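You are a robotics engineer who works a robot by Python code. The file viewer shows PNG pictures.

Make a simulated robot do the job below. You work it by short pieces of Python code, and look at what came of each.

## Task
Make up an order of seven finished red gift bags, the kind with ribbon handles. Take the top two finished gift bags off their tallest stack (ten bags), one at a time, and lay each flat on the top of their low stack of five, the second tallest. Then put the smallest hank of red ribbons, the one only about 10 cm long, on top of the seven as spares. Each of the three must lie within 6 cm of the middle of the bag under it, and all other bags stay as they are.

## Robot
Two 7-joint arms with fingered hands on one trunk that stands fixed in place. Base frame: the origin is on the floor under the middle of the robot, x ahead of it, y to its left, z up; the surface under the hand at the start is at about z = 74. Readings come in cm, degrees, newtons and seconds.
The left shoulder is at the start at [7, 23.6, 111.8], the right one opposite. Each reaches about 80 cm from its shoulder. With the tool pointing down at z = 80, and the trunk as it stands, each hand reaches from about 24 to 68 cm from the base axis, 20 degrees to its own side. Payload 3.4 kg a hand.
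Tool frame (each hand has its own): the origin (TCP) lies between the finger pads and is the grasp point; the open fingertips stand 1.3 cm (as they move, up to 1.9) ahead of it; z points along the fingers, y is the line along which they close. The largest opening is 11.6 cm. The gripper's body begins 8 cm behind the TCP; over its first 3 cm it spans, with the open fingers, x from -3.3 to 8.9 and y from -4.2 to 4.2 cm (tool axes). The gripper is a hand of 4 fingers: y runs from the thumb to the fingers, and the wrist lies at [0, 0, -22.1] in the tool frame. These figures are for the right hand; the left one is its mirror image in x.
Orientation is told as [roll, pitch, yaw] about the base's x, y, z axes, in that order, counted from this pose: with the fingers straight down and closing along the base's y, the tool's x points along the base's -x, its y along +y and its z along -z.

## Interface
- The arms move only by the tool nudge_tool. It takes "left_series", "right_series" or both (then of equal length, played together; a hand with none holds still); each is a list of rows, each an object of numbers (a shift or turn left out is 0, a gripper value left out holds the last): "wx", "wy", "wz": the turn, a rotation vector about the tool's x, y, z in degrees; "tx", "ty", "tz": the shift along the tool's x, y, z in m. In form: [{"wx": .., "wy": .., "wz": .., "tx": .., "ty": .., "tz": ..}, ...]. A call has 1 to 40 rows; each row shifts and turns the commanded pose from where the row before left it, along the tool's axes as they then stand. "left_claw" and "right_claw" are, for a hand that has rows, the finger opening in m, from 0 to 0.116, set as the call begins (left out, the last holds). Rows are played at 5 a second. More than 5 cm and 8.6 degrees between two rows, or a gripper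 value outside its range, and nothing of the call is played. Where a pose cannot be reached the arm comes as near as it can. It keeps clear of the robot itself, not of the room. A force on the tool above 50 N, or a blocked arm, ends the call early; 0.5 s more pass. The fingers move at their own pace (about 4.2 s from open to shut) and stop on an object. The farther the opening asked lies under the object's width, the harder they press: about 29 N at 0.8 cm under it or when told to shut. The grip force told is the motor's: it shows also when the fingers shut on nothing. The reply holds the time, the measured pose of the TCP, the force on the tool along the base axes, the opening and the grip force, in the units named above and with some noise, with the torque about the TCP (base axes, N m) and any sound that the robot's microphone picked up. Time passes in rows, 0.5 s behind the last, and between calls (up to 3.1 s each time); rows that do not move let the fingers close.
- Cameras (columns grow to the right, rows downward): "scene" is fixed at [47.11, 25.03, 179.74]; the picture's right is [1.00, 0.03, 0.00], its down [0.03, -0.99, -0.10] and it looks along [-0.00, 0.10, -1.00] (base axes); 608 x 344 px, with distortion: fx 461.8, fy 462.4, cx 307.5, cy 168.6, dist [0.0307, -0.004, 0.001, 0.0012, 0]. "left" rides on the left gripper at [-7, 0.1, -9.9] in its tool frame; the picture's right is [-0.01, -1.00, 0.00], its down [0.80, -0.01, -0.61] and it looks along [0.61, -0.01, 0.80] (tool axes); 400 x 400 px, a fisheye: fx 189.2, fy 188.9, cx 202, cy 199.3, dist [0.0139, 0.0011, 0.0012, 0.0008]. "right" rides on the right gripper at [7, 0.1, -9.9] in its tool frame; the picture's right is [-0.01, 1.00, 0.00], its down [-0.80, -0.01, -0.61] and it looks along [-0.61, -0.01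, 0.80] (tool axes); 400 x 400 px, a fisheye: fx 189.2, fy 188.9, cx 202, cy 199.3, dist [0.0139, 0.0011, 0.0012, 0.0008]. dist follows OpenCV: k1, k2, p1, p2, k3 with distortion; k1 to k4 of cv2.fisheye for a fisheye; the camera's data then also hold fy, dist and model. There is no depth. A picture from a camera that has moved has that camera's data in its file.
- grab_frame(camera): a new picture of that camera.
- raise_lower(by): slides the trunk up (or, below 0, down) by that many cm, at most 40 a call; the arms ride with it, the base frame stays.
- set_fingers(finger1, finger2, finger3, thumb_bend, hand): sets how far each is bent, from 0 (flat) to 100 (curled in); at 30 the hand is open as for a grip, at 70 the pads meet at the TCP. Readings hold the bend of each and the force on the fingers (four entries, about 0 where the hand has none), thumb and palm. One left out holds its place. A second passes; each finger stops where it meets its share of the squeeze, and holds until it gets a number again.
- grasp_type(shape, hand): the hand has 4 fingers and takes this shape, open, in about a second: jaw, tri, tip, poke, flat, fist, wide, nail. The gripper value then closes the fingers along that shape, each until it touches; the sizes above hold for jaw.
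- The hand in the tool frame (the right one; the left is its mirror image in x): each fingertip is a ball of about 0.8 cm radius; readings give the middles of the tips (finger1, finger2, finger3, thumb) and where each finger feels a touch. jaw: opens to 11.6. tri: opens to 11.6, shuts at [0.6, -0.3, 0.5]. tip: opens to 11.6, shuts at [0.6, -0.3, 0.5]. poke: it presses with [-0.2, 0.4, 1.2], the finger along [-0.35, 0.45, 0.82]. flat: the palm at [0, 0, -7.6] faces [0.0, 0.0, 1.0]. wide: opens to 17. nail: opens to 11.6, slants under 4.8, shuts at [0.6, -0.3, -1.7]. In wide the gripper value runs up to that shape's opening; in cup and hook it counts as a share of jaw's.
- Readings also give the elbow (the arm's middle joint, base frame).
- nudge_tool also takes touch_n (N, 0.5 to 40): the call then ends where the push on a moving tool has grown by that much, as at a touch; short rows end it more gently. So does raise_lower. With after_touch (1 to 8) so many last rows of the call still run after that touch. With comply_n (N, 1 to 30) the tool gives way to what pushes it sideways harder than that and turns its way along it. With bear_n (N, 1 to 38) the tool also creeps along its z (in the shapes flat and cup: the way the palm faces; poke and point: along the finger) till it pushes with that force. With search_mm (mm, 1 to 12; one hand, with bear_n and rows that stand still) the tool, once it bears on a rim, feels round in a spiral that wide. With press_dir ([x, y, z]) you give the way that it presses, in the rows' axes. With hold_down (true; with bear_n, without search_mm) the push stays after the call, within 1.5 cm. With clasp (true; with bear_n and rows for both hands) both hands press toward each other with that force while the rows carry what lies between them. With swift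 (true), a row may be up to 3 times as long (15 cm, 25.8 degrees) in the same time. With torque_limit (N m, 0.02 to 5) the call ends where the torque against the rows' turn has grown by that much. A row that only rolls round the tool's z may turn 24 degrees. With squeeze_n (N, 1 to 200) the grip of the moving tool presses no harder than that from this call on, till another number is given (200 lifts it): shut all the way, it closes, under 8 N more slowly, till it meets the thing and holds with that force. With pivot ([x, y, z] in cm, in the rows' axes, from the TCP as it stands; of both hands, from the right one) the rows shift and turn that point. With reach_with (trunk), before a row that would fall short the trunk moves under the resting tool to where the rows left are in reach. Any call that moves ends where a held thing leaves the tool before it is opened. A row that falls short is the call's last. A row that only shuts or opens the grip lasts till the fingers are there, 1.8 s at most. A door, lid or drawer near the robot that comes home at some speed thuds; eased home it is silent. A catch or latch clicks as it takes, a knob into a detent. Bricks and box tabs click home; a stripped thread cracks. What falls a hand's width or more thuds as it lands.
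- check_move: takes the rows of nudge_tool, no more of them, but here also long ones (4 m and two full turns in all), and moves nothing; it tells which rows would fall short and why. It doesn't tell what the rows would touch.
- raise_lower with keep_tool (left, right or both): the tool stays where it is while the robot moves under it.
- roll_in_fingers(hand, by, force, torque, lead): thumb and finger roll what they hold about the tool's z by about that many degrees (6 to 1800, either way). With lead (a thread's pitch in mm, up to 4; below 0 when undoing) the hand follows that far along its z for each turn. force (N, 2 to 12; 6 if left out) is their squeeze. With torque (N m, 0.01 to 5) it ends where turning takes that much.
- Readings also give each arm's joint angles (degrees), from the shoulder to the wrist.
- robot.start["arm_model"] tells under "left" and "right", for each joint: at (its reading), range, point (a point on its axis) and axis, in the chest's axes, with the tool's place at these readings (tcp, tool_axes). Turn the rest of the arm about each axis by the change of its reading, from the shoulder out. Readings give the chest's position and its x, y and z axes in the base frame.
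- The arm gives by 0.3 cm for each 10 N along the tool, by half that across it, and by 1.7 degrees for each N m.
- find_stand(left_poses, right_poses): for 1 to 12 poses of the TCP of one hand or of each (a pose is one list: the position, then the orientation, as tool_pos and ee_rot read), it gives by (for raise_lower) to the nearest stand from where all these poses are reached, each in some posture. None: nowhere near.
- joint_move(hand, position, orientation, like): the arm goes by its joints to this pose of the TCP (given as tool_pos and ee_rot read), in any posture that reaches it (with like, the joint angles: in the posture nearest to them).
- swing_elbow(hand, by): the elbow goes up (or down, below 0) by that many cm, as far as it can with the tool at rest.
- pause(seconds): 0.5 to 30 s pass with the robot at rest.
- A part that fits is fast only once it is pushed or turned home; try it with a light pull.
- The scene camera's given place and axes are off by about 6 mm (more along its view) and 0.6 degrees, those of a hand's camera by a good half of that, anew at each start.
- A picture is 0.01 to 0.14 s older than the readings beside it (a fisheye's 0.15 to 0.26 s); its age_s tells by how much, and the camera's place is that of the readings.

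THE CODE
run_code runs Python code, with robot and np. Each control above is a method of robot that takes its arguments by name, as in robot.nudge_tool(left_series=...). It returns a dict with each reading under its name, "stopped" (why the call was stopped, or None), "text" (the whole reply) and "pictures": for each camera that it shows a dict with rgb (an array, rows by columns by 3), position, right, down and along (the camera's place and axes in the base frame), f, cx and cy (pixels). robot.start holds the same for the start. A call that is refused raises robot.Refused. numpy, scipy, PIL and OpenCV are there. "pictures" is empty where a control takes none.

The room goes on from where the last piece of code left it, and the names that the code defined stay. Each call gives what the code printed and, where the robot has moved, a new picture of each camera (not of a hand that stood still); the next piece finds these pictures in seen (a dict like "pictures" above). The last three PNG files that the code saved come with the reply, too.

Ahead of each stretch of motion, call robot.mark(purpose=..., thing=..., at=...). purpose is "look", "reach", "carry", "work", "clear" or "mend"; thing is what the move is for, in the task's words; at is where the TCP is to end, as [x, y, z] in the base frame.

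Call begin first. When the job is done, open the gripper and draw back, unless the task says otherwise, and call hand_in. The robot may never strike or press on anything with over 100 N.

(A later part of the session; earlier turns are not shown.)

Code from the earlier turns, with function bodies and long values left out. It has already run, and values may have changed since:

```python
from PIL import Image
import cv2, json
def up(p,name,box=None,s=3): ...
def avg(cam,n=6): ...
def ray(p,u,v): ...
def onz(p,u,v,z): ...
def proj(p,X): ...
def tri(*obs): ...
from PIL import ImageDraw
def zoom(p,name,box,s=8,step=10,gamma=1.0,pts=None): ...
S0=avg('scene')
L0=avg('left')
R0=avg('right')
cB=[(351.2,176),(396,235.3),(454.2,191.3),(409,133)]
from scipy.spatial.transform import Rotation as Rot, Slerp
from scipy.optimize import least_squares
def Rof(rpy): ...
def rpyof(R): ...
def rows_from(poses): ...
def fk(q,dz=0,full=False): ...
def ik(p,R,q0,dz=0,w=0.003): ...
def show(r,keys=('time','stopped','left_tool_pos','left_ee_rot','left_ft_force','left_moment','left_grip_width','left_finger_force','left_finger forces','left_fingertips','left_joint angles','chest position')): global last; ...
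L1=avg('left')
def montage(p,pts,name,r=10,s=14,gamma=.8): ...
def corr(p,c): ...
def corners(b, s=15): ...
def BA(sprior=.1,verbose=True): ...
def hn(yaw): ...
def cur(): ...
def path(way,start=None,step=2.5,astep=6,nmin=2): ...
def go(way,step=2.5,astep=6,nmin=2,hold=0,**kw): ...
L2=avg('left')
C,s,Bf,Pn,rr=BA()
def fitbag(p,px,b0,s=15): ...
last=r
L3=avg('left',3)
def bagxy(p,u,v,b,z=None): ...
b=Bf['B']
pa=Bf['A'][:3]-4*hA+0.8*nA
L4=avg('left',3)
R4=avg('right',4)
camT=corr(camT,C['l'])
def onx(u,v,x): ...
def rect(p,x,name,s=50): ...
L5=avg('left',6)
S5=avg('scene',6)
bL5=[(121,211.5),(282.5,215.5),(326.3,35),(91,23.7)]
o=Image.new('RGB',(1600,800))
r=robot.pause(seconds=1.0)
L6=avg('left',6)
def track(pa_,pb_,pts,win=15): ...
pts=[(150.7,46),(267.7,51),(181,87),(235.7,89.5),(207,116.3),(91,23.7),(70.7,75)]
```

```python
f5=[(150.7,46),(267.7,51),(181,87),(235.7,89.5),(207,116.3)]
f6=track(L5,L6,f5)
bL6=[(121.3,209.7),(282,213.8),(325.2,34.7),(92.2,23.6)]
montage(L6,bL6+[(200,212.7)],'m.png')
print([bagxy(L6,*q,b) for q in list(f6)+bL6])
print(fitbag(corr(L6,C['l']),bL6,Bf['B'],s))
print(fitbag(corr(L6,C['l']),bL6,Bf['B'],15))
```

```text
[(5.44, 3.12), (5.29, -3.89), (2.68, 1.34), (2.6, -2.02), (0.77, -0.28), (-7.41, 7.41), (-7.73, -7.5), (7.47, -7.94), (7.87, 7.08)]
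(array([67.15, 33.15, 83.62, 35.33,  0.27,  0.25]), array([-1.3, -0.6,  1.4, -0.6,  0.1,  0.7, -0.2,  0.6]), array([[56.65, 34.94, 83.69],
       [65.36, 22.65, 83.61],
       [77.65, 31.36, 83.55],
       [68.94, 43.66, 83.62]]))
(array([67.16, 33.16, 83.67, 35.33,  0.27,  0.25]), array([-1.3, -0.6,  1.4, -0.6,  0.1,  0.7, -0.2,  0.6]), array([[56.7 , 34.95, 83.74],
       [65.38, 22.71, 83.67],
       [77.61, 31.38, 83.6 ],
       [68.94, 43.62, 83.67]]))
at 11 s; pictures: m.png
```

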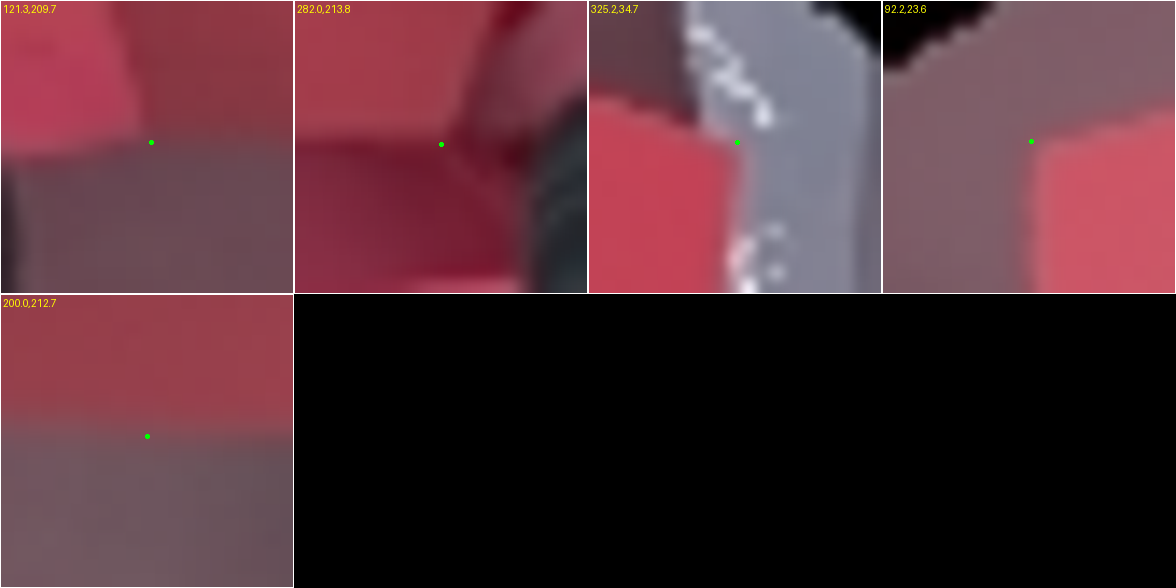

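```python
B1=np.array([67.15,33.15,83.62,35.35]);hB,nB=hn(B1[3]);pg=B1[:3]-3.9*hB
robot.mark(purpose='mend',thing='top finished gift bag, gripped anew after it slipped',at=[float(pg[0]),float(pg[1]),83.2])
r=go([([pg[0],pg[1],83.15],[0,0,B1[3]])],nmin=7,left_claw=0.165)
r=robot.nudge_tool(left_series=[{'tx':0.0}]*6,left_claw=0.125,squeeze_n=12);show(r);print(r.get('left_touch'),r.get('left_mean force'))
r=robot.pause(seconds=0.6);show(r);print(r.get('left_touch'),r.get('left_mean force'))
L7=avg('left',3)
zoom(corr(L7,C['l']),'l.png',(0,0,400,260),4,step=20,gamma=.8,pts=corners(B1,s))
```

```text
time 12.5
stopped None
left_tool_pos [63.79, 30.93, 83.11]
left_ee_rot [-0.2, -0.1, 35.4]
left_ft_force [0.6, -0.7, 0.2]
left_moment [0.0, -0.01, 0.02]
left_grip_width 16.47
left_finger_force 0.0
left_finger forces [0.0, 0.0, 0.0, 0.0, 0.0, 0.0]
left_fingertips [[-1.88, 9.04, -1.02], [1.9, 9.07, -1.17], [1.84, -9.22, -1.06], [-1.84, -9.17, -1.09]]
left_joint angles [77.0, 21.8, -65.5, 30.2, 67.2, -88.8, 131.4]
chest position [0.4, 0.2, 111.83]
time 14.2
stopped None
left_tool_pos [63.83, 30.92, 83.11]
left_ee_rot [-0.2, -0.1, 35.4]
left_ft_force [-0.2, -0.1, 0.5]
left_moment [0.0, -0.03, 0.04]
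left_grip_width 14.71
left_finger_force 4.8
left_finger forces [1.5, 1.1, 1.6, 0.0, 0.5, 0.0]
left_fingertips [[-1.86, 7.92, -0.38], [1.9, 8.01, -0.39], [1.85, -8.1, -0.36], [-1.88, -8.12, -0.54]]
left_joint angles [77.2, 21.5, -65.6, 29.6, 67.1, -88.6, 131.2]
chest position [0.39, 0.19, 111.83]
[[-1.85, 7.07, -0.54], [1.89, 7.02, -0.8], [1.93, -7.19, -0.83], [-1.94, -7.23, -0.68]] [-0.03, -0.03, 0.68]
time 14.8
stopped None
left_tool_pos [63.84, 30.91, 83.12]
left_ee_rot [-0.2, -0.1, 35.4]
left_ft_force [-0.1, -0.1, 0.5]
left_moment [0.04, 0.03, 0.03]
left_grip_width 14.19
left_finger_force 4.8
left_finger forces [1.5, 1.1, 1.2, 0.0, 0.9, 0.1]
left_fingertips [[-1.86, 7.92, -0.38], [1.9, 7.83, -0.27], [1.97, -7.96, -0.4], [-1.87, -7.94, -0.37]]
left_joint angles [77.2, 21.5, -65.5, 29.6, 67.1, -88.6, 131.2]
chest position [0.39, 0.18, 111.83]
[[-1.82, 7.05, -0.55], [1.85, 7.02, -0.88], [1.85, -7.1, -0.66], [-1.88, -7.14, -0.67]] [-0.02, 0.13, 0.81]
at 15 s; pictures: scene, left, l.png
```

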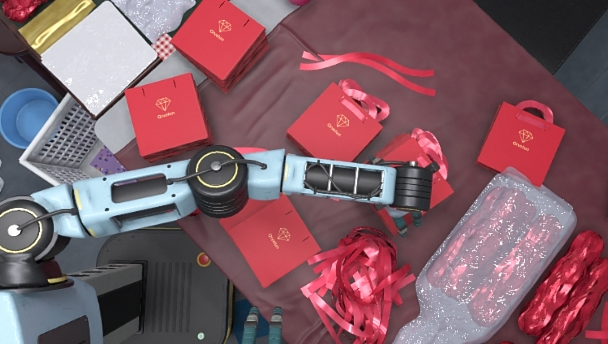

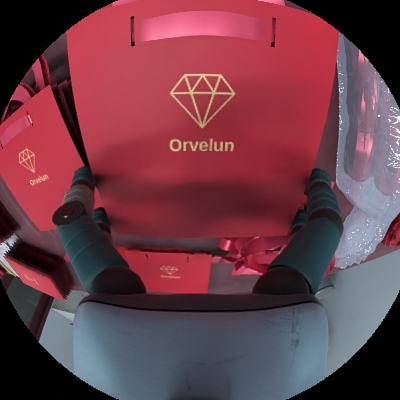

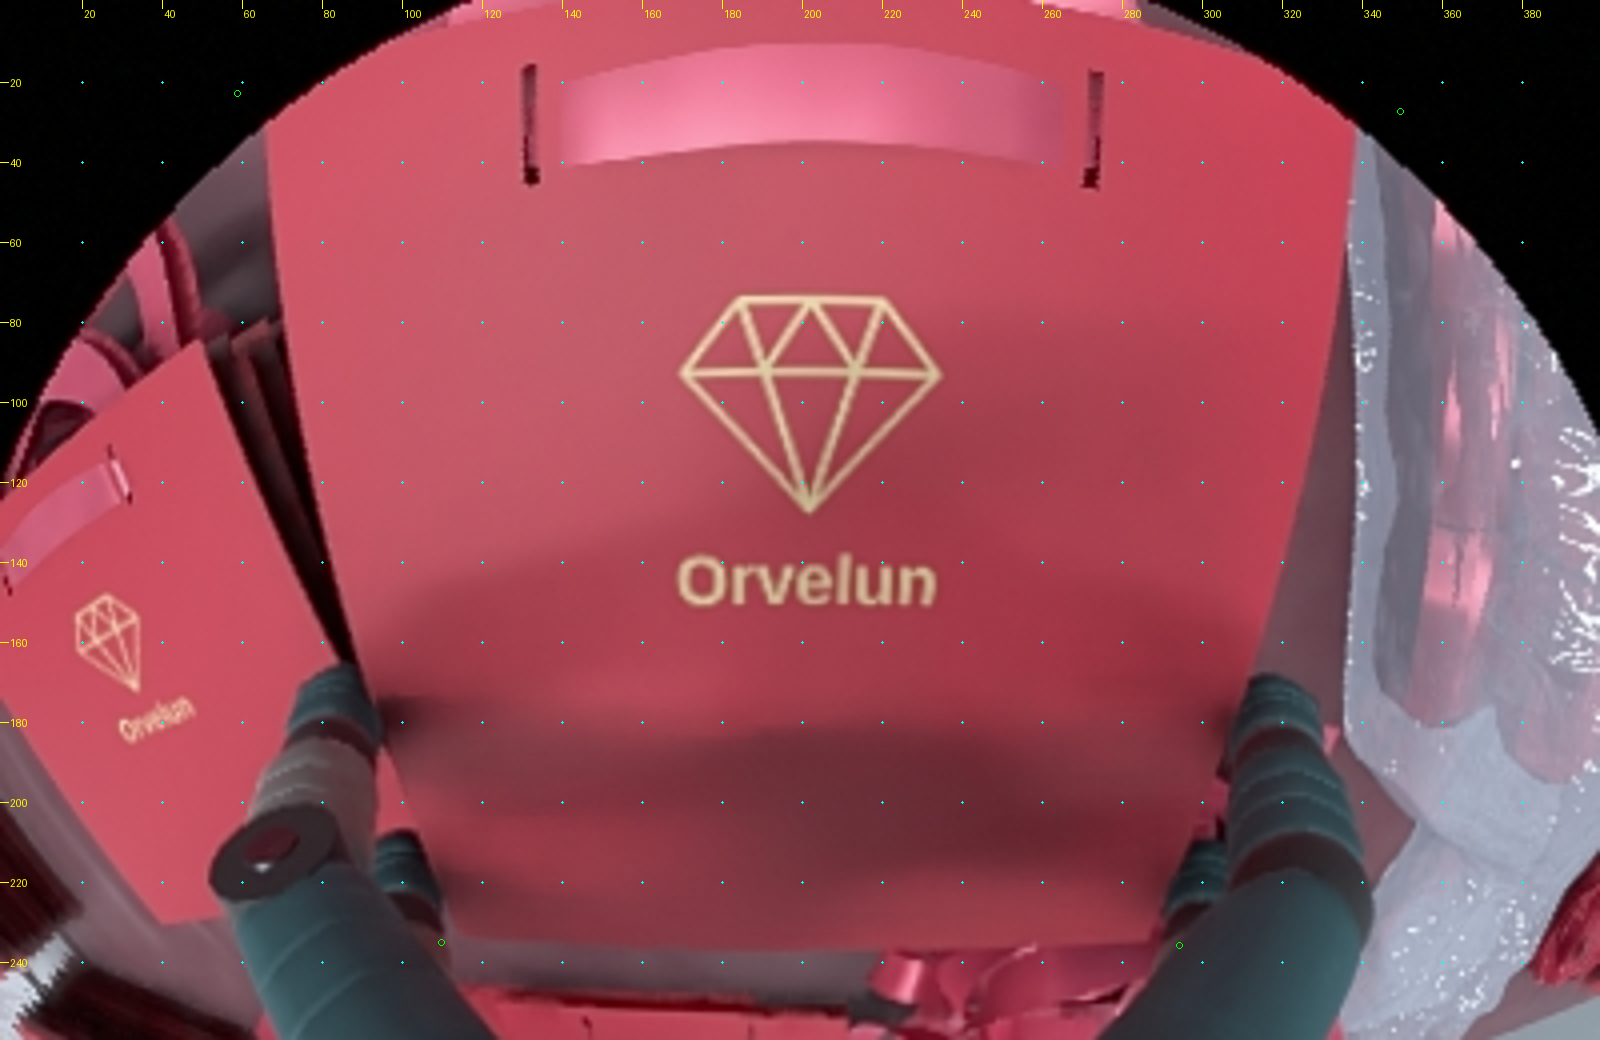

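```python
r=robot.nudge_tool(left_series=[{'tx':0.0}]*4,left_claw=0.118,squeeze_n=14);show(r);print(r.get('left_touch'),r.get('left_mean force'),r['left_bend'])
L8=avg('left',3)
zoom(corr(L8,C['l']),'l.png',(0,0,400,260),4,step=20,gamma=.8,pts=corners(B1,s))
```

```text
time 15.8
stopped None
left_tool_pos [63.83, 30.91, 83.16]
left_ee_rot [-0.2, -0.1, 35.4]
left_ft_force [-1.1, -0.1, 1.8]
left_moment [-0.07, -0.05, 0.05]
left_grip_width 14.19
left_finger_force 5.3
left_finger forces [3.5, 2.6, 3.2, 0.1, 3.1, 0.0]
left_fingertips [[-1.89, 7.65, -0.19], [1.95, 7.71, -0.18], [1.89, -7.79, -0.22], [-1.89, -7.68, -0.19]]
left_joint angles [77.2, 21.5, -65.5, 29.6, 67.1, -88.6, 131.2]
chest position [0.37, 0.18, 111.83]
[[-1.93, 6.95, -0.36], [1.93, 6.89, -0.58], [1.95, -6.98, -0.31], [-1.86, -7.03, -0.41]] [-0.19, 0.1, 1.35] [19.0, 18.0, 18.0, 32.0]
at 16 s; pictures: scene, l.png
```

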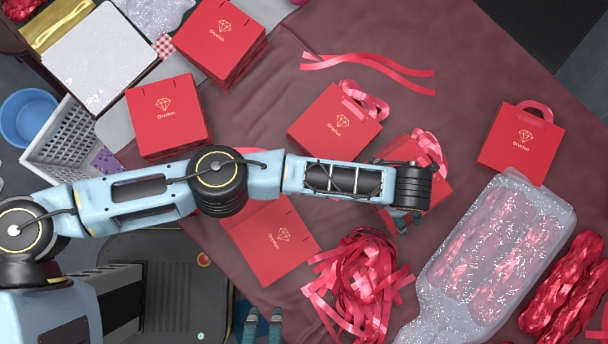

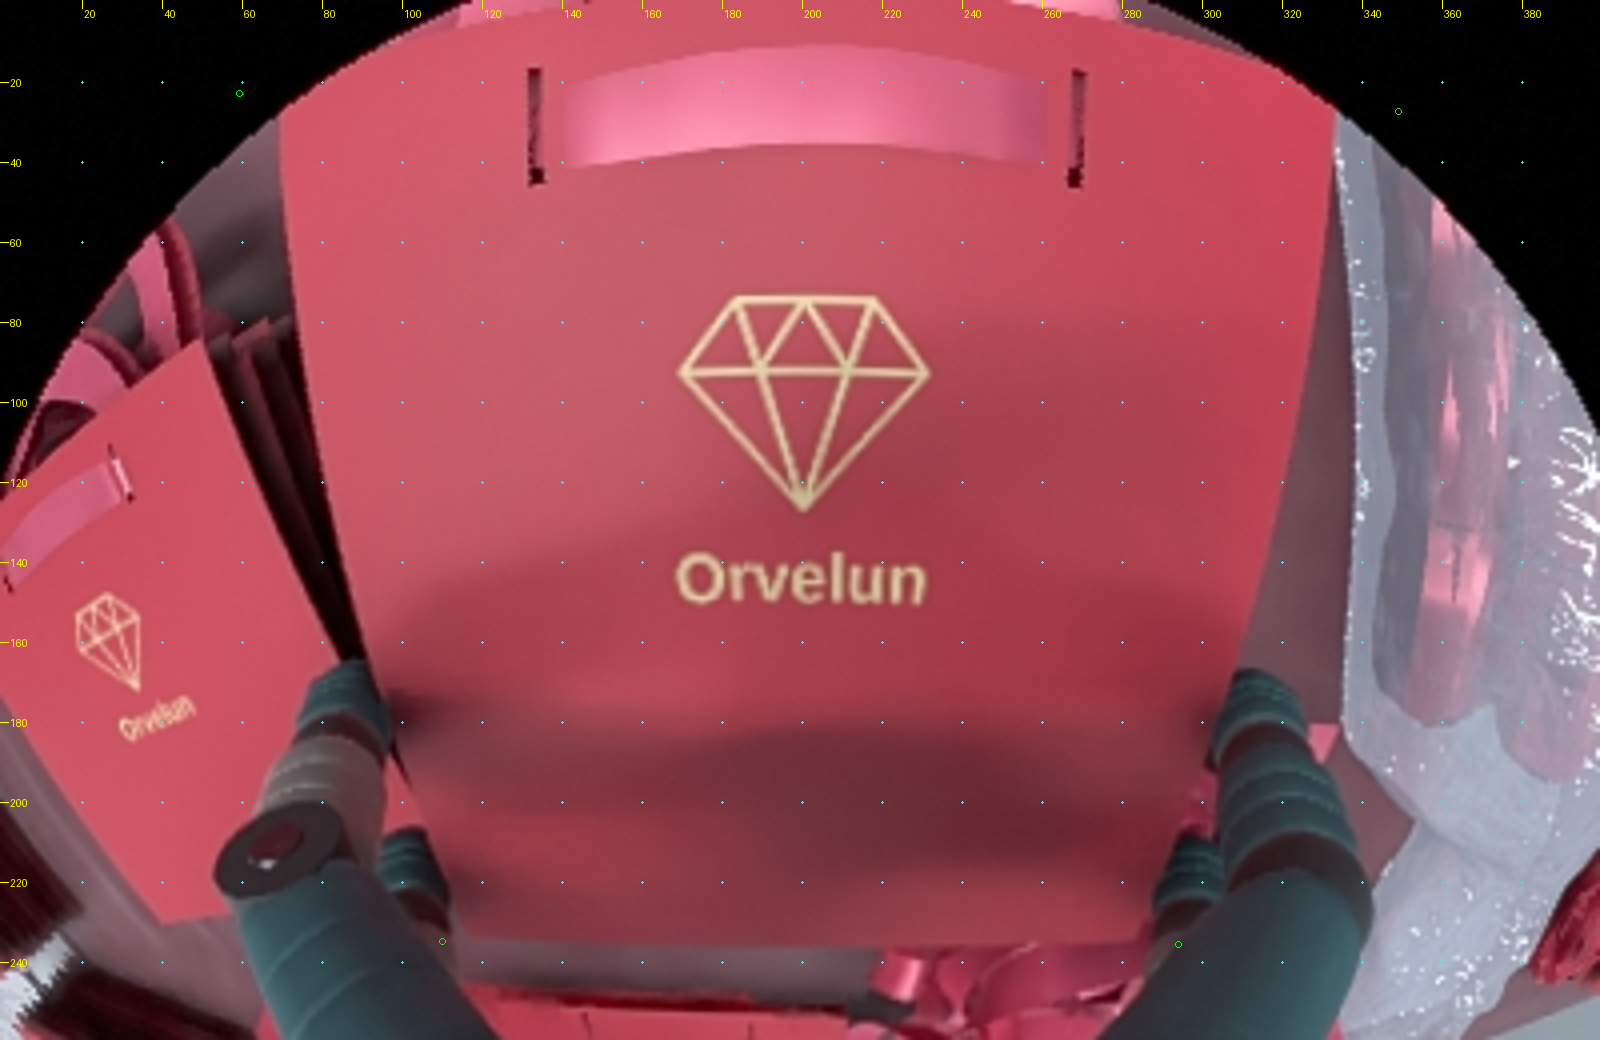

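```python
robot.mark(purpose='carry',thing='first finished gift bag to the low stack of five',at=[float(pa[0]),float(pa[1]),79.8])
r=robot.nudge_tool(left_series=[{'tz':-d} for d in (.002,.003,.004,.005,.004,.002)]);show(r);print(r.get('left_touch'),r['left_bend'])
L9=avg('left',3)
zoom(corr(L9,C['l']),'l.png',(0,0,400,260),4,step=20,gamma=.8,pts=corners(B1,s))
```

```text
time 17.4
stopped stopped in row 6 (left hand): the held thing left the tool; the commanded pose is now the measured one
left_tool_pos [63.88, 30.71, 85.06]
left_ee_rot [-0.1, -0.1, 35.4]
left_ft_force [0.7, 0.3, 0.5]
left_moment [0.04, -0.01, -0.01]
left_grip_width 11.86
left_finger_force 0.1
left_finger forces [0.4, 0.3, 0.1, 0.0, 0.0, 0.1]
left_fingertips [[-1.87, 6.62, 0.34], [1.91, 6.61, 0.39], [1.9, -6.75, 0.36], [-1.88, -6.72, 0.37]]
left_joint angles [78.4, 22.7, -65.0, 32.2, 67.0, -91.2, 132.3]
chest position [0.4, 0.18, 111.83]
[[-1.92, 6.79, 1.21], [1.85, 6.64, 1.25], None, None] [29.0, 29.0, 29.0, 31.0]
at 17 s; pictures: scene, left, l.png
```

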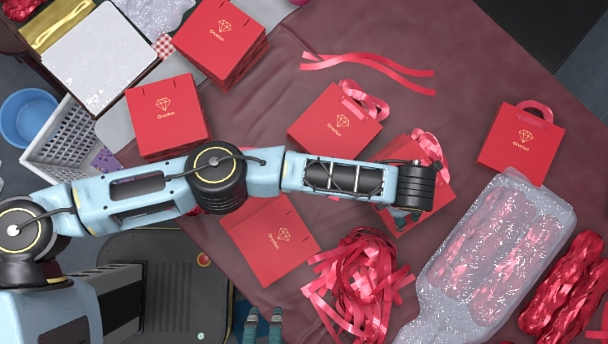

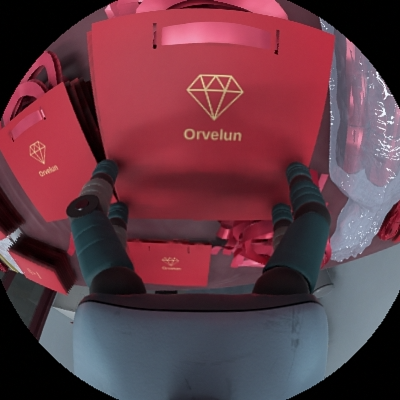

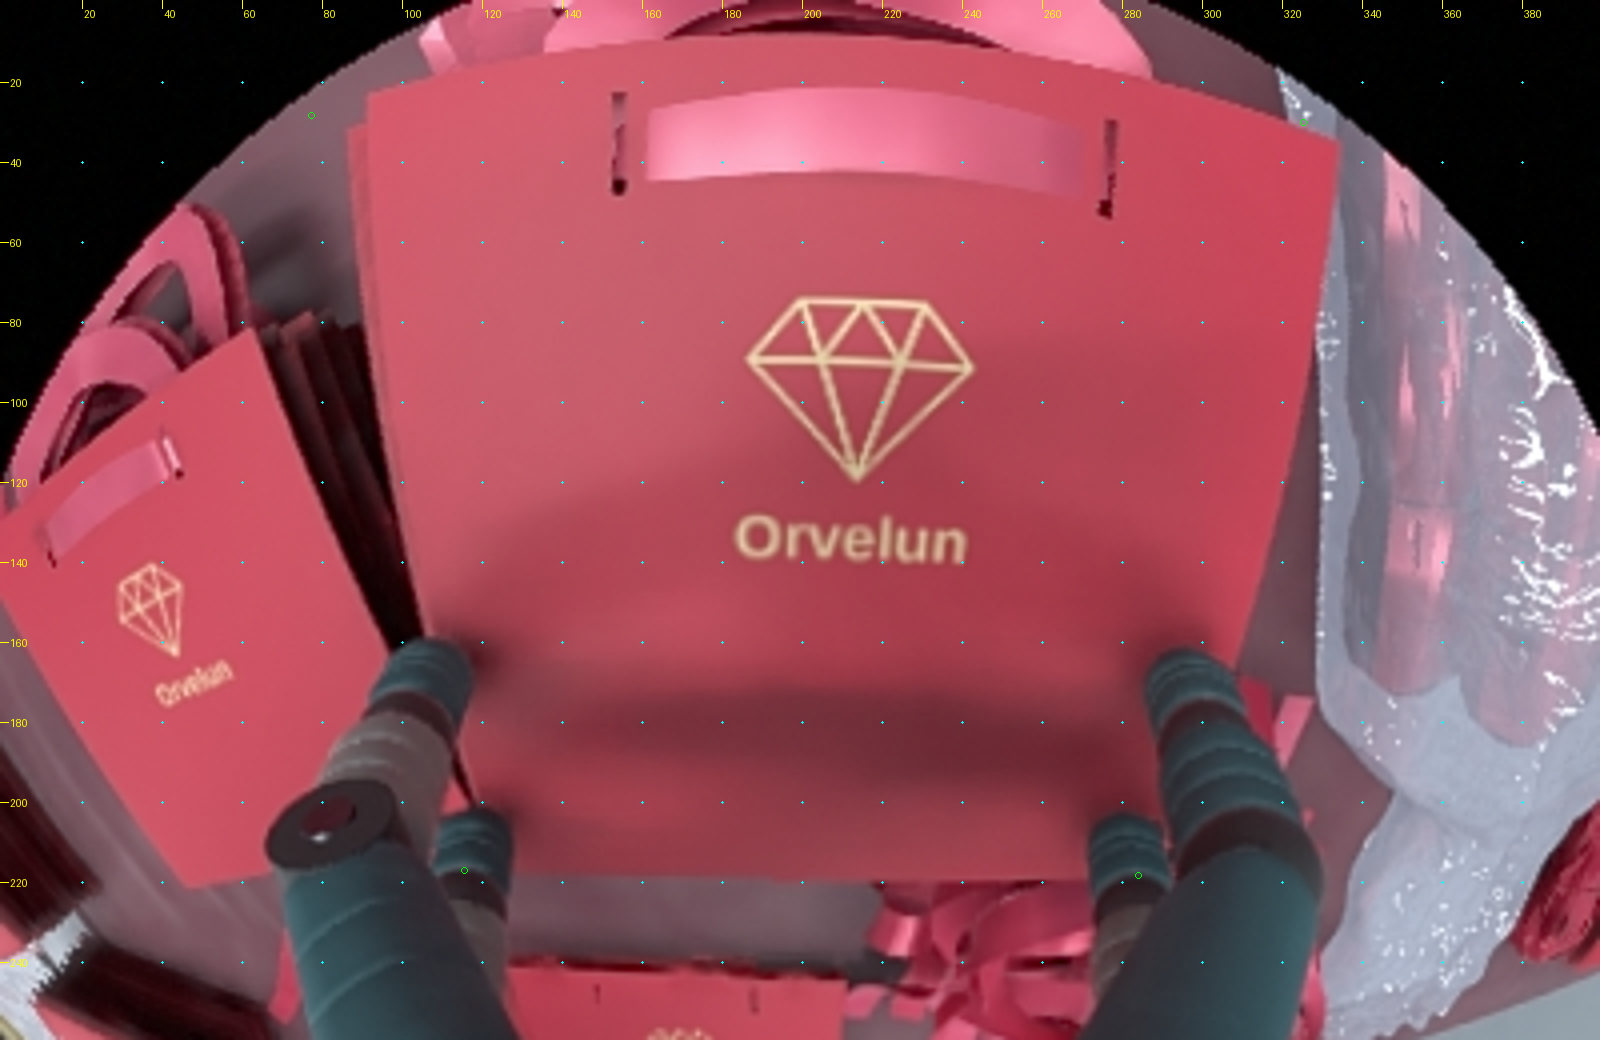

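```python
p,R=cur();pe=p+R[:,0]*4.5
robot.mark(purpose='work',thing='top finished gift bag, slid out to overhang its stack',at=[float(x) for x in pe])
r=robot.nudge_tool(left_series=[{'tz':0.0005,'wx':-0.3},{'tx':0.002},{'tx':0.004},{'tx':0.005},{'tx':0.004}]);show(r);print(r.get('left_touch'),r['left_bend'])
L10=avg('left',3)
zoom(corr(L10,C['l']),'l.png',(0,0,400,260),4,step=20,gamma=.8,pts=corners(B1,s))
f9=[(154,46),(275.5,51.5),(185.7,89.2),(242.7,91.5),(213.7,120)]
print([bagxy(L9,*q,b) for q in f9])
print([bagxy(L10,*q,b) for q in track(L9,L10,f9,31)])
print(onx(81,186.5,-1.9),onx(320,188.5,-1.9),onx(90.7,183,-1.9),onx(312.7,186,-1.9))
```

```text
time 18.9
stopped None
left_tool_pos [62.63, 30.06, 85.17]
left_ee_rot [0.3, -0.4, 35.3]
left_ft_force [0.5, 0.3, -0.2]
left_moment [-0.03, 0.01, -0.01]
left_grip_width 11.93
left_finger_force 0.1
left_finger forces [0.1, 0.0, 0.3, 0.0, 0.1, 0.0]
left_fingertips [[-1.87, 6.62, 0.34], [1.91, 6.61, 0.39], [1.9, -6.75, 0.36], [-1.88, -6.72, 0.37]]
left_joint angles [75.8, 27.3, -64.5, 43.6, 67.1, -93.2, 138.1]
chest position [0.39, 0.19, 111.83]
None [29.0, 29.0, 29.0, 31.0]
[(5.43, 2.22), (5.22, -4.69), (2.64, 0.52), (2.52, -2.81), (0.69, -1.11)]
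[(4.68, 2.53), (4.4, -4.51), (1.83, 0.8), (0.96, -2.27), (-0.15, -0.85)]
[-1.9   7.35 -1.81] [-1.9  -7.09 -1.79] [-1.9   6.8  -1.44] [-1.9  -6.66 -1.55]
at 19 s; pictures: scene, left, l.png
```

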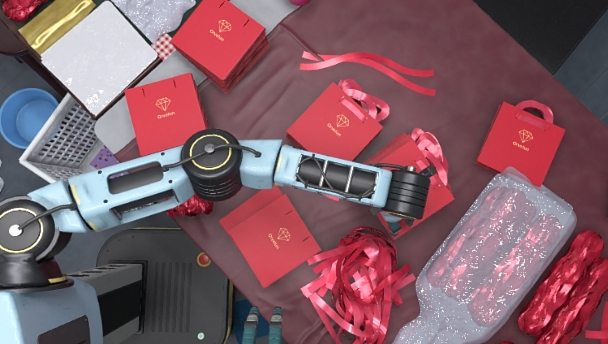

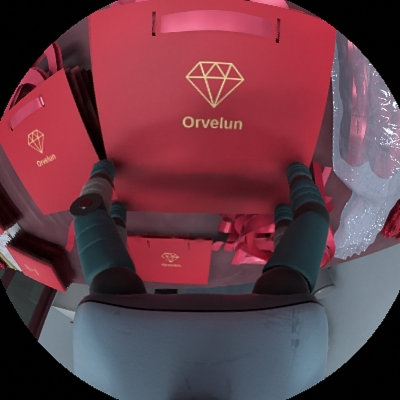

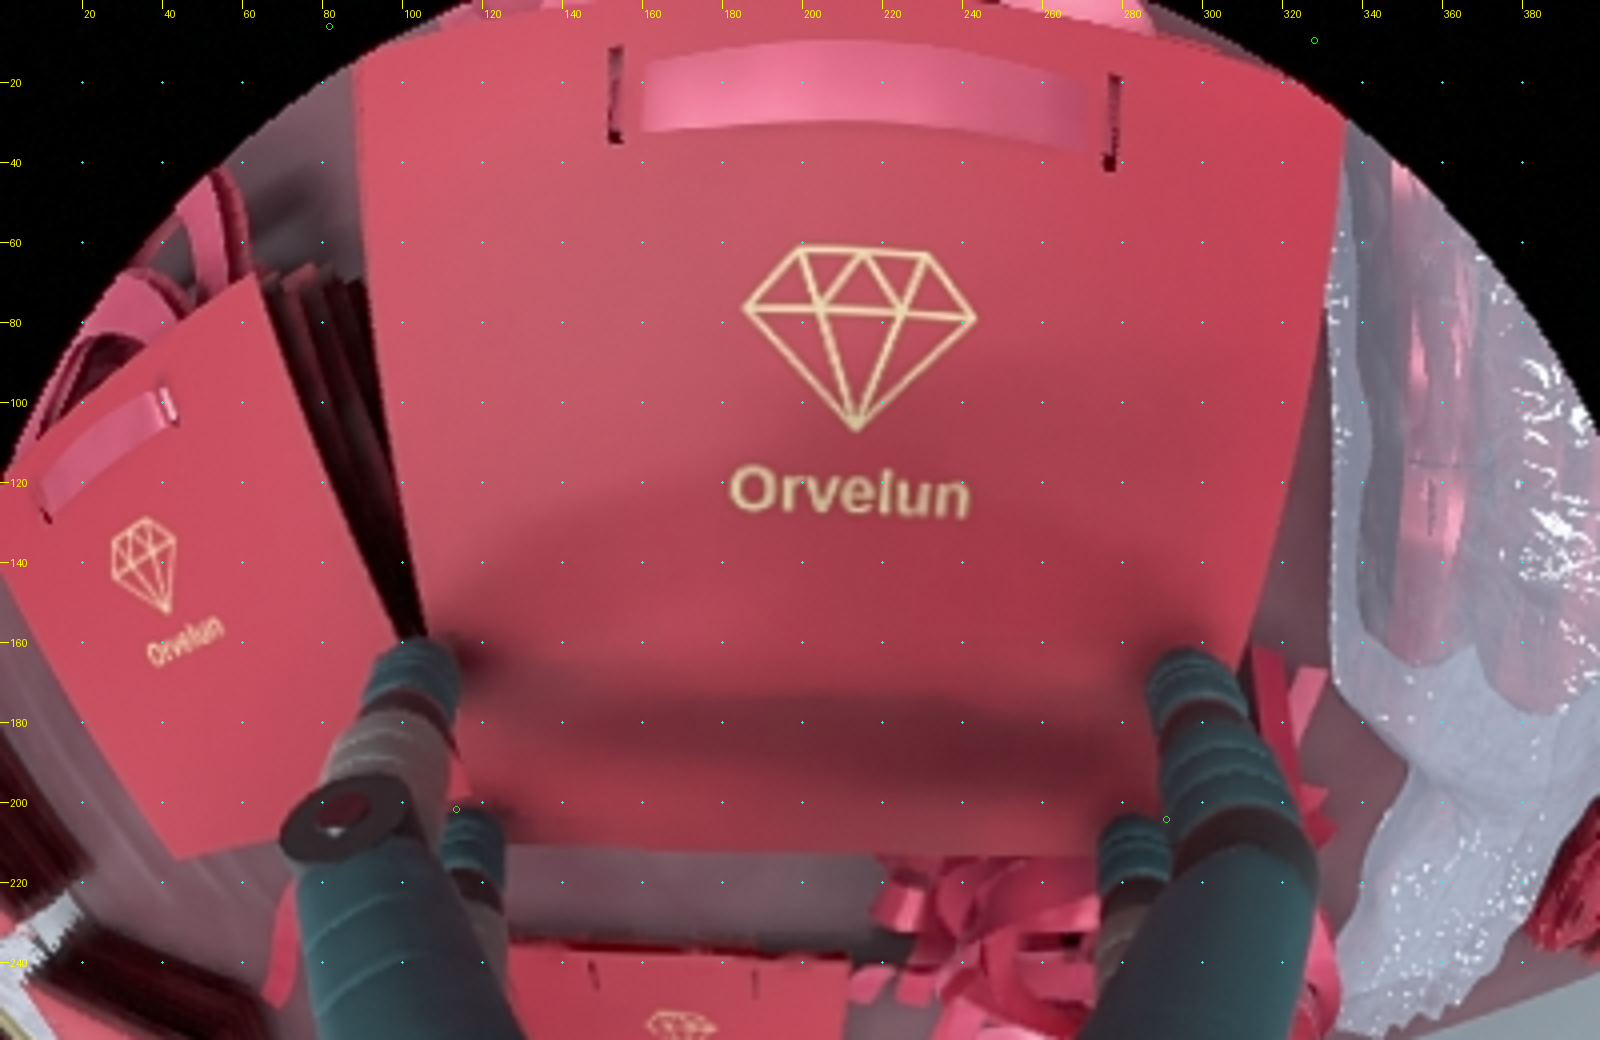

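```python
r=robot.nudge_tool(left_series=[{'tz':0.0015,'wx':0.1,'wy':0.4},{'tx':0.002},{'tx':0.004},{'tx':0.006},{'tx':0.007},{'tx':0.007},{'tx':0.006},{'tx':0.004},{'tx':0.001}]);show(r);print(r.get('left_touch'),r['left_bend'])
L11=avg('left',3);S11=avg('scene',4)
zoom(corr(L11,C['l']),'l.png',(0,0,400,260),4,step=20,gamma=.8,pts=corners(B1,s))
zoom(S11,'s.png',(315,105,470,265),7)
```

```text
time 20.9
stopped None
left_tool_pos [59.7, 27.75, 85.02]
left_ee_rot [0.1, 0.2, 35.5]
left_ft_force [1.0, 0.5, 1.2]
left_moment [-0.02, 0.0, -0.01]
left_grip_width 11.68
left_finger_force 0.1
left_finger forces [0.6, 0.2, 0.1, 0.0, 1.0, 0.0]
left_fingertips [[-1.87, 6.62, 0.34], [1.91, 6.61, 0.39], [1.9, -6.75, 0.36], [-1.88, -6.72, 0.37]]
left_joint angles [70.9, 33.8, -62.8, 61.0, 68.2, -96.0, 147.7]
chest position [0.36, 0.19, 111.83]
[[-1.83, 6.71, 1.22], None, None, [-1.86, -6.69, 1.17]] [29.0, 29.0, 29.0, 28.0]
at 21 s; pictures: scene, left, l.png, s.png
```

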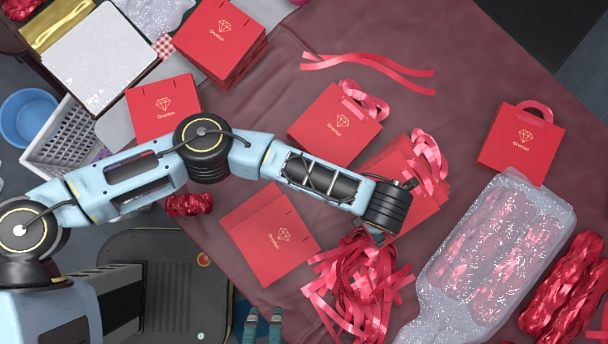

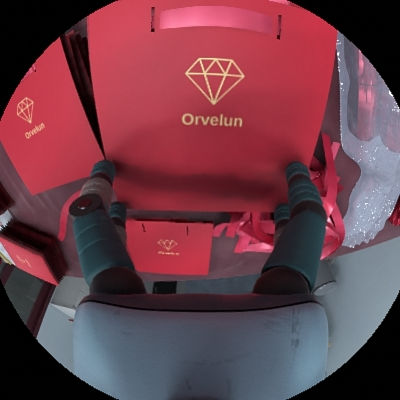

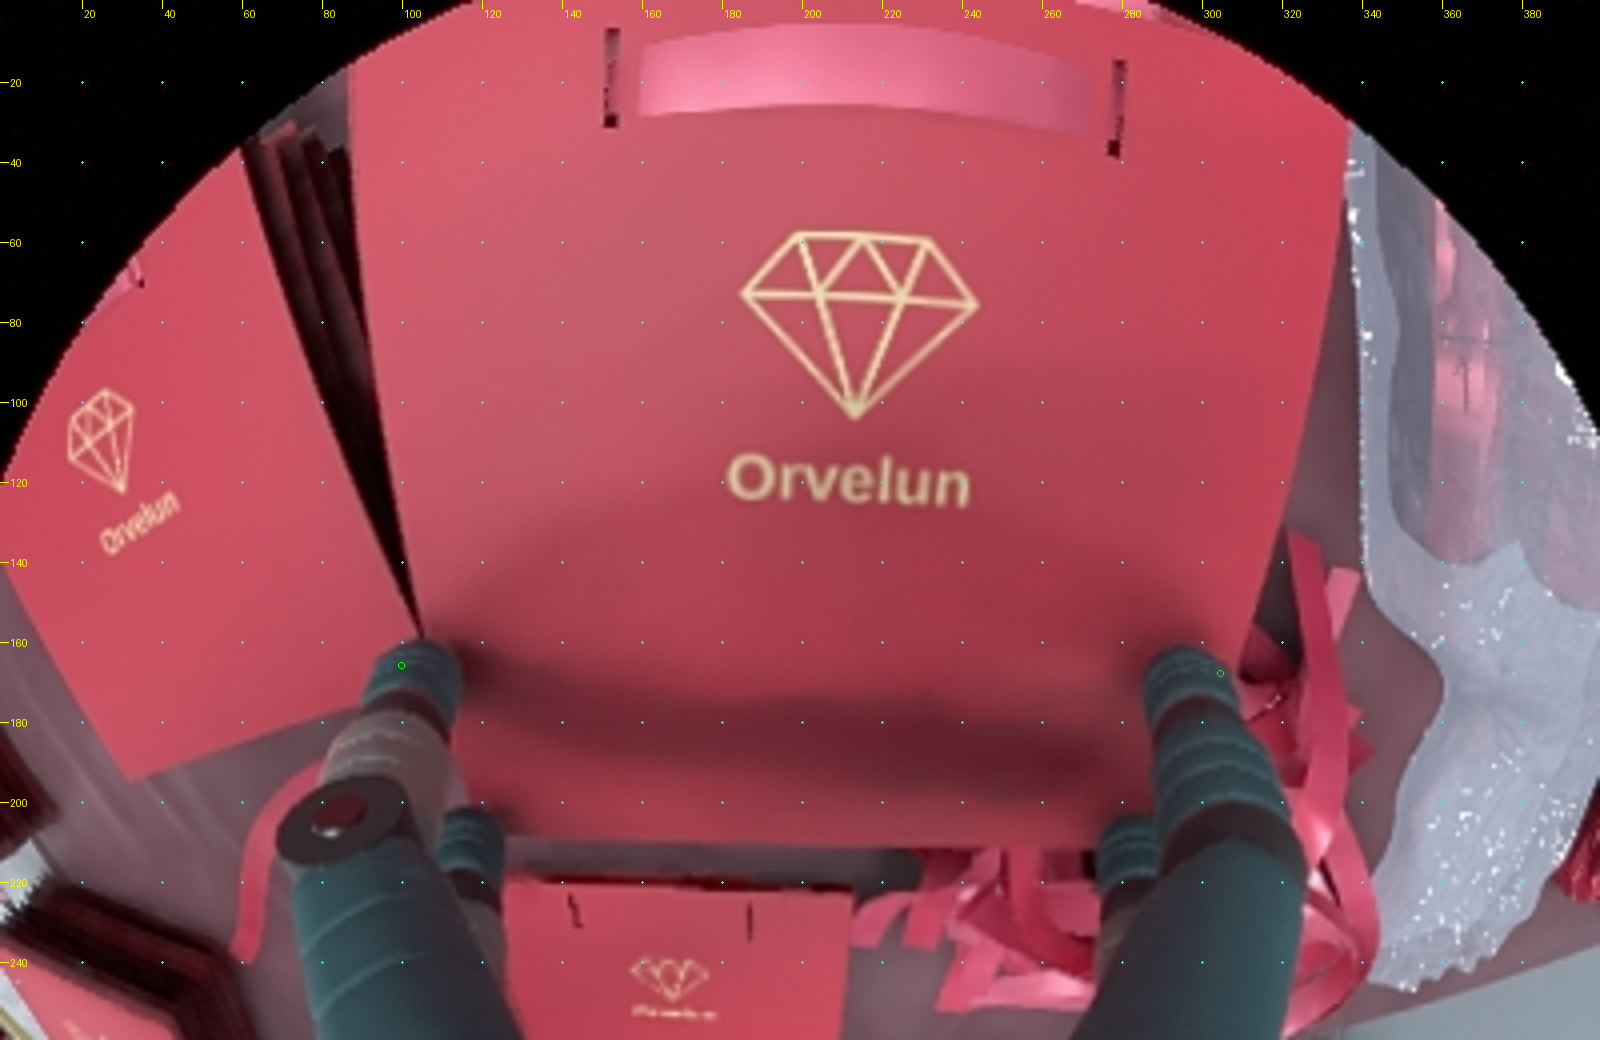

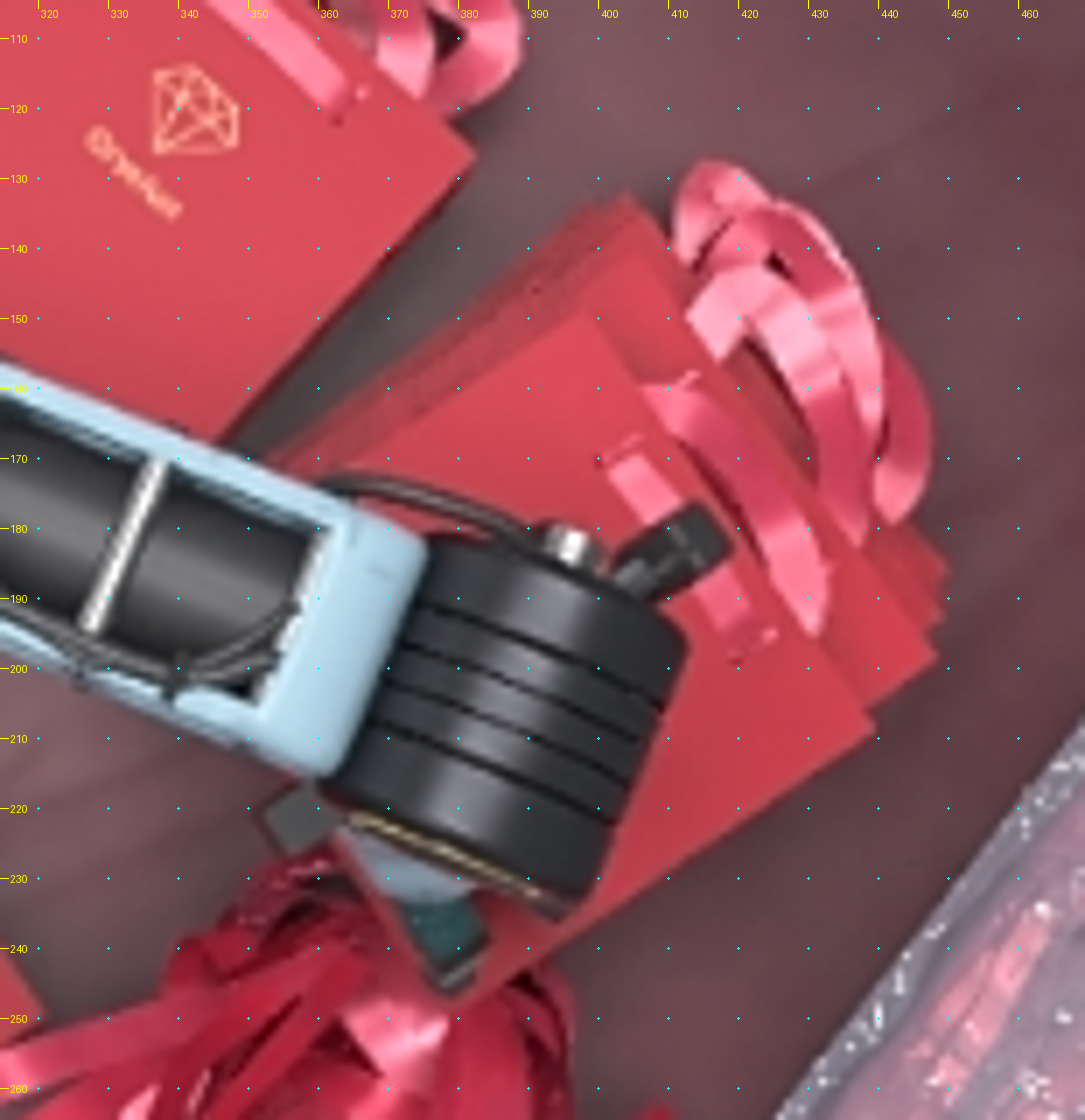

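```python
def fitflat(p,px,z,b0,s=15.03):
    f=lambda x:np.concatenate([proj(p,X)-u for X,u in zip(corners([x[0],x[1],z,x[2]],s),px) if u is not None])
    r=least_squares(f,[b0[0],b0[1],b0[3]]);return np.array([r.x[0],r.x[1],z,r.x[2]]).round(2),r.fun.round(1)
Sc=corr(S11,C['s'])
print('orig',fitflat(Sc,cB,83.6,B1))
print('top',fitflat(Sc,[None,(378,248.3),(439.7,208.3),(398.7,148.5)],83.6,B1))
print('2nd',fitflat(Sc,[None,None,(448.5,198.3),(405.5,139.5)],82.7,B1))
print('3rd',fitflat(Sc,[None,None,(449.5,190),(404,132)],81.8,B1))
print('top by hand',[bagxy(L11,*q,b) for q in [(152,29.5),(277.7,36.5),(213,104.3),(130,208.5),(270,211.5)]])
print('hank',tri((Sc,188.8,203.8),(corr(L0,C['l']),237.8,162.5)),onz(Sc,188.8,203.8,76),onz(corr(L0,C['l']),237.8,162.5,76))
def Rside(az,tilt,yup):
    a,t=np.radians(az),np.radians(tilt);z=np.array([np.cos(a)*np.cos(t),np.sin(a)*np.cos(t),-np.sin(t)]);y=np.array([np.cos(a)*np.sin(t),np.sin(a)*np.sin(t),np.cos(t)])*yup
    return np.array([np.cross(y,z),y,z]).T
qn=np.array(last['left_joint angles'])
def simpath(poses,q,dz=0,every=3):
    for i,(p_,R_) in enumerate(poses):
        q,e=ik(p_,R_,q,dz)
        if i%every==0 or i==len(poses)-1 or e>.2:
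            pts=fk(q,dz,True)[2];print(i,p_.round(1),q.round(0),round(e,2),'el',pts[3].round(0),'wr',pts[5].round(0))
    return q
for yup in (1,-1):
    print('yup',yup,Rside(34,10,yup)[:,0].round(2))
    ps=path([([54,24,91],rpyof(Slerp([0,1],Rot.from_matrix([cur()[1],Rside(34,10,yup)]))(.5).as_matrix())),([54.5,24,84.5],rpyof(Rside(34,10,yup))),([58.7,27,83.4],rpyof(Rside(34,10,yup))),([47.5,39.5,81],rpyof(Rside(47.6,15,yup)))],step=4,astep=8)
    simpath(ps,qn)
    print(robot.check_move(left_series=rows_from(ps))['text'])
```

```text
orig (array([66.92, 33.28, 83.6 , 37.09]), array([ 0.3, -0. ,  0.1, -0.3, -0.2, -0.1, -0.1,  0.4]))
top (array([64.01, 30.38, 83.6 , 33.05]), array([ 0.3,  0.3, -0.2,  0.5, -0.1, -0.9]))
2nd (array([66.08, 32.18, 82.7 , 35.4 ]), array([-0., -0.,  0.,  0.]))
3rd (array([66.44, 33.75, 81.8 , 37.37]), array([-0.6, -0.7,  0.6,  0.8]))
top by hand [(1.2, 2.52), (0.9, -4.4), (-3.51, -0.76), (-11.36, 5.99), (-11.82, -5.64)]
hank (array([20.63, 28.86, 74.28]), [0.16, 0.16]) [20.94413606 28.9094636  76.        ] [21.59941752 29.12587288 76.        ]
yup 1 [-0.56  0.83  0.  ]
0 [59.7 27.8 85. ] [ 71.  33. -63.  58.  68. -96. 147.] 0.0 el [ 31.  36. 105.] wr [ 60.  28. 107.]
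3 [58.1 26.7 87.1] [  73.   35.  -66.   70.   64. -100.  149.] 0.0 el [ 30.  37. 106.] wr [ 57.  24. 109.]
6 [55.9 25.3 89.4] [  75.   36.  -72.   84.   58. -107.  149.] 0.0 el [ 30.  37. 107.] wr [ 53.  18. 110.]
9 [54.2 24.1 90.9] [  78.   35.  -81.   96.   48. -112.  145.] 0.0 el [ 31.  37. 107.] wr [ 48.  12. 109.]
12 [54.  24.  90.3] [  80.   35.  -93.  104.   35. -112.  138.] 0.0 el [ 31.  37. 108.] wr [ 44.  10. 104.]
15 [54.2 24.  87.2] [  81.   34. -110.  107.   17. -109.  133.] 0.0 el [ 31.  36. 107.] wr [39. 10. 95.]
18 [55.4 24.4 84.2] [  80.   31. -124.  104.    3. -104.  130.] 0.0 el [ 31.  36. 106.] wr [37. 12. 88.]
21 [57.9 31.1 82.4] [  80.   37. -124.   97.    4.  -96.  131.] 0.0 el [ 30.  38. 106.] wr [41. 17. 87.]
24 [52.4 36.8 81.3] [  80.   47. -127.  106.    4.  -99.  134.] 0.0 el [ 27.  42. 107.] wr [37. 22. 87.]
26 [47.5 39.5 81. ] [  80.   55. -130.  114.    1. -103.  137.] 0.0 el [ 24.  45. 107.] wr [33. 24. 87.]
left hand would fall short: row 10, 11, 12, 13, 14, 15, 16, 17, 18, 25, 26 (row 10: the arm would meet the other arm; short by 0.1 cm and 4.0 degrees; another posture of the arm reaches the last pose; with reach_with the robot looks for a place from which the rows are in reach)
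left fingertips at the last pose, as now bent (base frame): [[50.2, 39.9, 87.2], [47.4, 42.5, 87.2], [45.1, 39.9, 74.3], [47.9, 37.3, 74.3]]
yup -1 [ 0.56 -0.83  0.  ]
0 [59.7 27.8 85. ] [ 71.  33. -63.  58.  68. -96. 147.] 0.0 el [ 31.  36. 105.] wr [ 60.  28. 107.]
3 [58.1 26.7 87.1] [ 67.  42. -60.  79.  67. -93. 163.] 0.0 el [ 28.  40. 105.] wr [ 55.  27. 109.]
6 [55.9 25.2 89.4] [  41.   35.  -26.  101.   41. -103.  172.] 0.0 el [24. 38. 96.] wr [ 48.  25. 110.]
9 [54.2 24.1 90.9] [  23.   16.  -10.  119.   10. -103.  172.] 0.0 el [20. 31. 89.] wr [ 41.  23. 109.]
12 [54.  24.  90.3] [  6.  -6.  -6. 126. -19. -81. 172.] 0.0 el [13. 21. 85.] wr [ 37.  20. 104.]
14 [54.1 24.  88.3] [ -5. -23.  -1. 125. -32. -55. 172.] 1.36 el [ 8. 13. 87.] wr [35. 18. 98.]
15 [54.2 24.  87.1] [ -8. -23.   2. 124. -27. -45. 172.] 4.15 el [ 6. 13. 86.] wr [35. 20. 96.]
16 [54.3 24.  85.9] [-10. -23.   6. 122. -21. -34. 172.] 6.7 el [ 5. 13. 86.] wr [34. 21. 93.]
17 [54.4 24.  84.9] [-12. -23.   9. 117. -15. -21. 172.] 8.9 el [ 4. 13. 86.] wr [34. 22. 89.]
18 [55.7 24.6 84.1] [ -9. -23.  12. 111. -12. -14. 172.] 9.58 el [ 6. 13. 86.] wr [35. 23. 87.]
19 [58.7 27.  83.4] [ -1. -23.  17. 104. -13. -13. 172.] 8.4 el [ 9. 14. 86.] wr [38. 24. 86.]
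20 [58.5 29.1 82.8] [  1. -23.  21. 103. -13. -14. 172.] 8.53 el [10. 14. 86.] wr [38. 25. 86.]
21 [57.8 31.2 82.4] [  1. -23.  23. 103. -13. -15. 172.] 8.58 el [10. 14. 86.] wr [38. 27. 86.]
22 [56.5 33.2 81.9] [  1. -23.  26. 104. -12. -16. 172.] 8.56 el [10. 14. 86.] wr [37. 28. 86.]
23 [54.6 35.1 81.6] [ -1. -23.  27. 106. -11. -17. 172.] 8.49 el [ 9. 14. 86.] wr [36. 29. 86.]
24 [52.3 36.8 81.3] [ -4. -23.  29. 110. -10. -18. 172.] 8.38 el [ 8. 14. 86.] wr [34. 30. 86.]
25 [49.8 38.3 81.1] [ -7. -23.  30. 113.  -8. -19. 172.] 8.25 el [ 6. 14. 86.] wr [32. 31. 86.]
26 [47.5 39.5 81. ] [-10. -23.  31. 116.  -6. -19. 172.] 8.12 el [ 5. 14. 86.] wr [30. 32. 86.]
left hand would fall short: row 13, 14, 15, 16, 17, 18 (row 13: the arm would meet the robot's body; short by 0.4 cm and 4.0 degrees; another posture of the arm reaches the last pose; with reach_with the robot looks for a place from which the rows are in reach)
left fingertips at the last pose, as now bent (base frame): [[45.1, 39.9, 74.3], [47.9, 37.3, 74.3], [50.2, 39.9, 87.2], [47.4, 42.5, 87.2]]
at 21 s; pictures: scene
```

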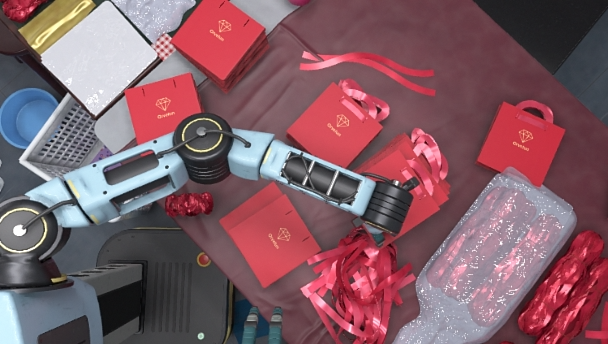

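```python
def projN(p,X):
    X=X-p['position'];x,y,z=X@p['right'],X@p['down'],X@p['along'];k=p['dist']
    if p['model']=='fisheye':
        r_=np.hypot(x,y);t=np.arctan2(r_,z);td=t*(1+k[0]*t**2+k[1]*t**4+k[2]*t**6+k[3]*t**8)
        return p['cx']+p['f']*td*x/r_,p['cy']+p['fy']*td*y/r_
    x=x/z;y=y/z;r2=x*x+y*y;c=1+k[0]*r2+k[1]*r2*r2
    return p['cx']+p['f']*(x*c+2*k[2]*x*y+k[3]*(r2+2*x*x)),p['cy']+p['fy']*(y*c+k[2]*(r2+2*y*y)+2*k[3]*x*y)
def ortho(p,z,box,s=20,gamma=.8,step=5):
    xs=np.arange(box[0],box[2],1/s);ys=np.arange(box[3],box[1],-1/s);X,Y=np.meshgrid(xs,ys)
    u,v=projN(p,np.stack([X,Y,np.full_like(X,z)],-1))
    im=cv2.remap((255*(np.asarray(p['rgb'],float)/255)**gamma).astype(np.float32),u.astype(np.float32),v.astype(np.float32),cv2.INTER_CUBIC)
    im=Image.fromarray(np.clip(im,0,255).astype(np.uint8));d=ImageDraw.Draw(im)
    for x in range(int(np.ceil(box[0]/step))*step,int(box[2]),step):
        d.text(((x-box[0])*s,0),str(x),fill='yellow')
        for y in range(int(np.ceil(box[1]/step))*step,int(box[3]),step):
            a,c=(x-box[0])*s,(box[3]-y)*s;d.ellipse([a-2,c-2,a+2,c+2],fill='cyan');d.text((0,c-5),str(y),fill='yellow')
    return im
o=Image.new('RGB',(1680,1680))
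for i,z in enumerate((75,77,79)):
    for j,p in enumerate((corr(S0,C['s']),corr(L1,C['l']),corr(R0,C['r']))):
        o.paste(ortho(p,z,(44,3,72,31)),(560*j,560*i))
o.save('m.png')
```

```text
at 21 s; pictures: m.png
```

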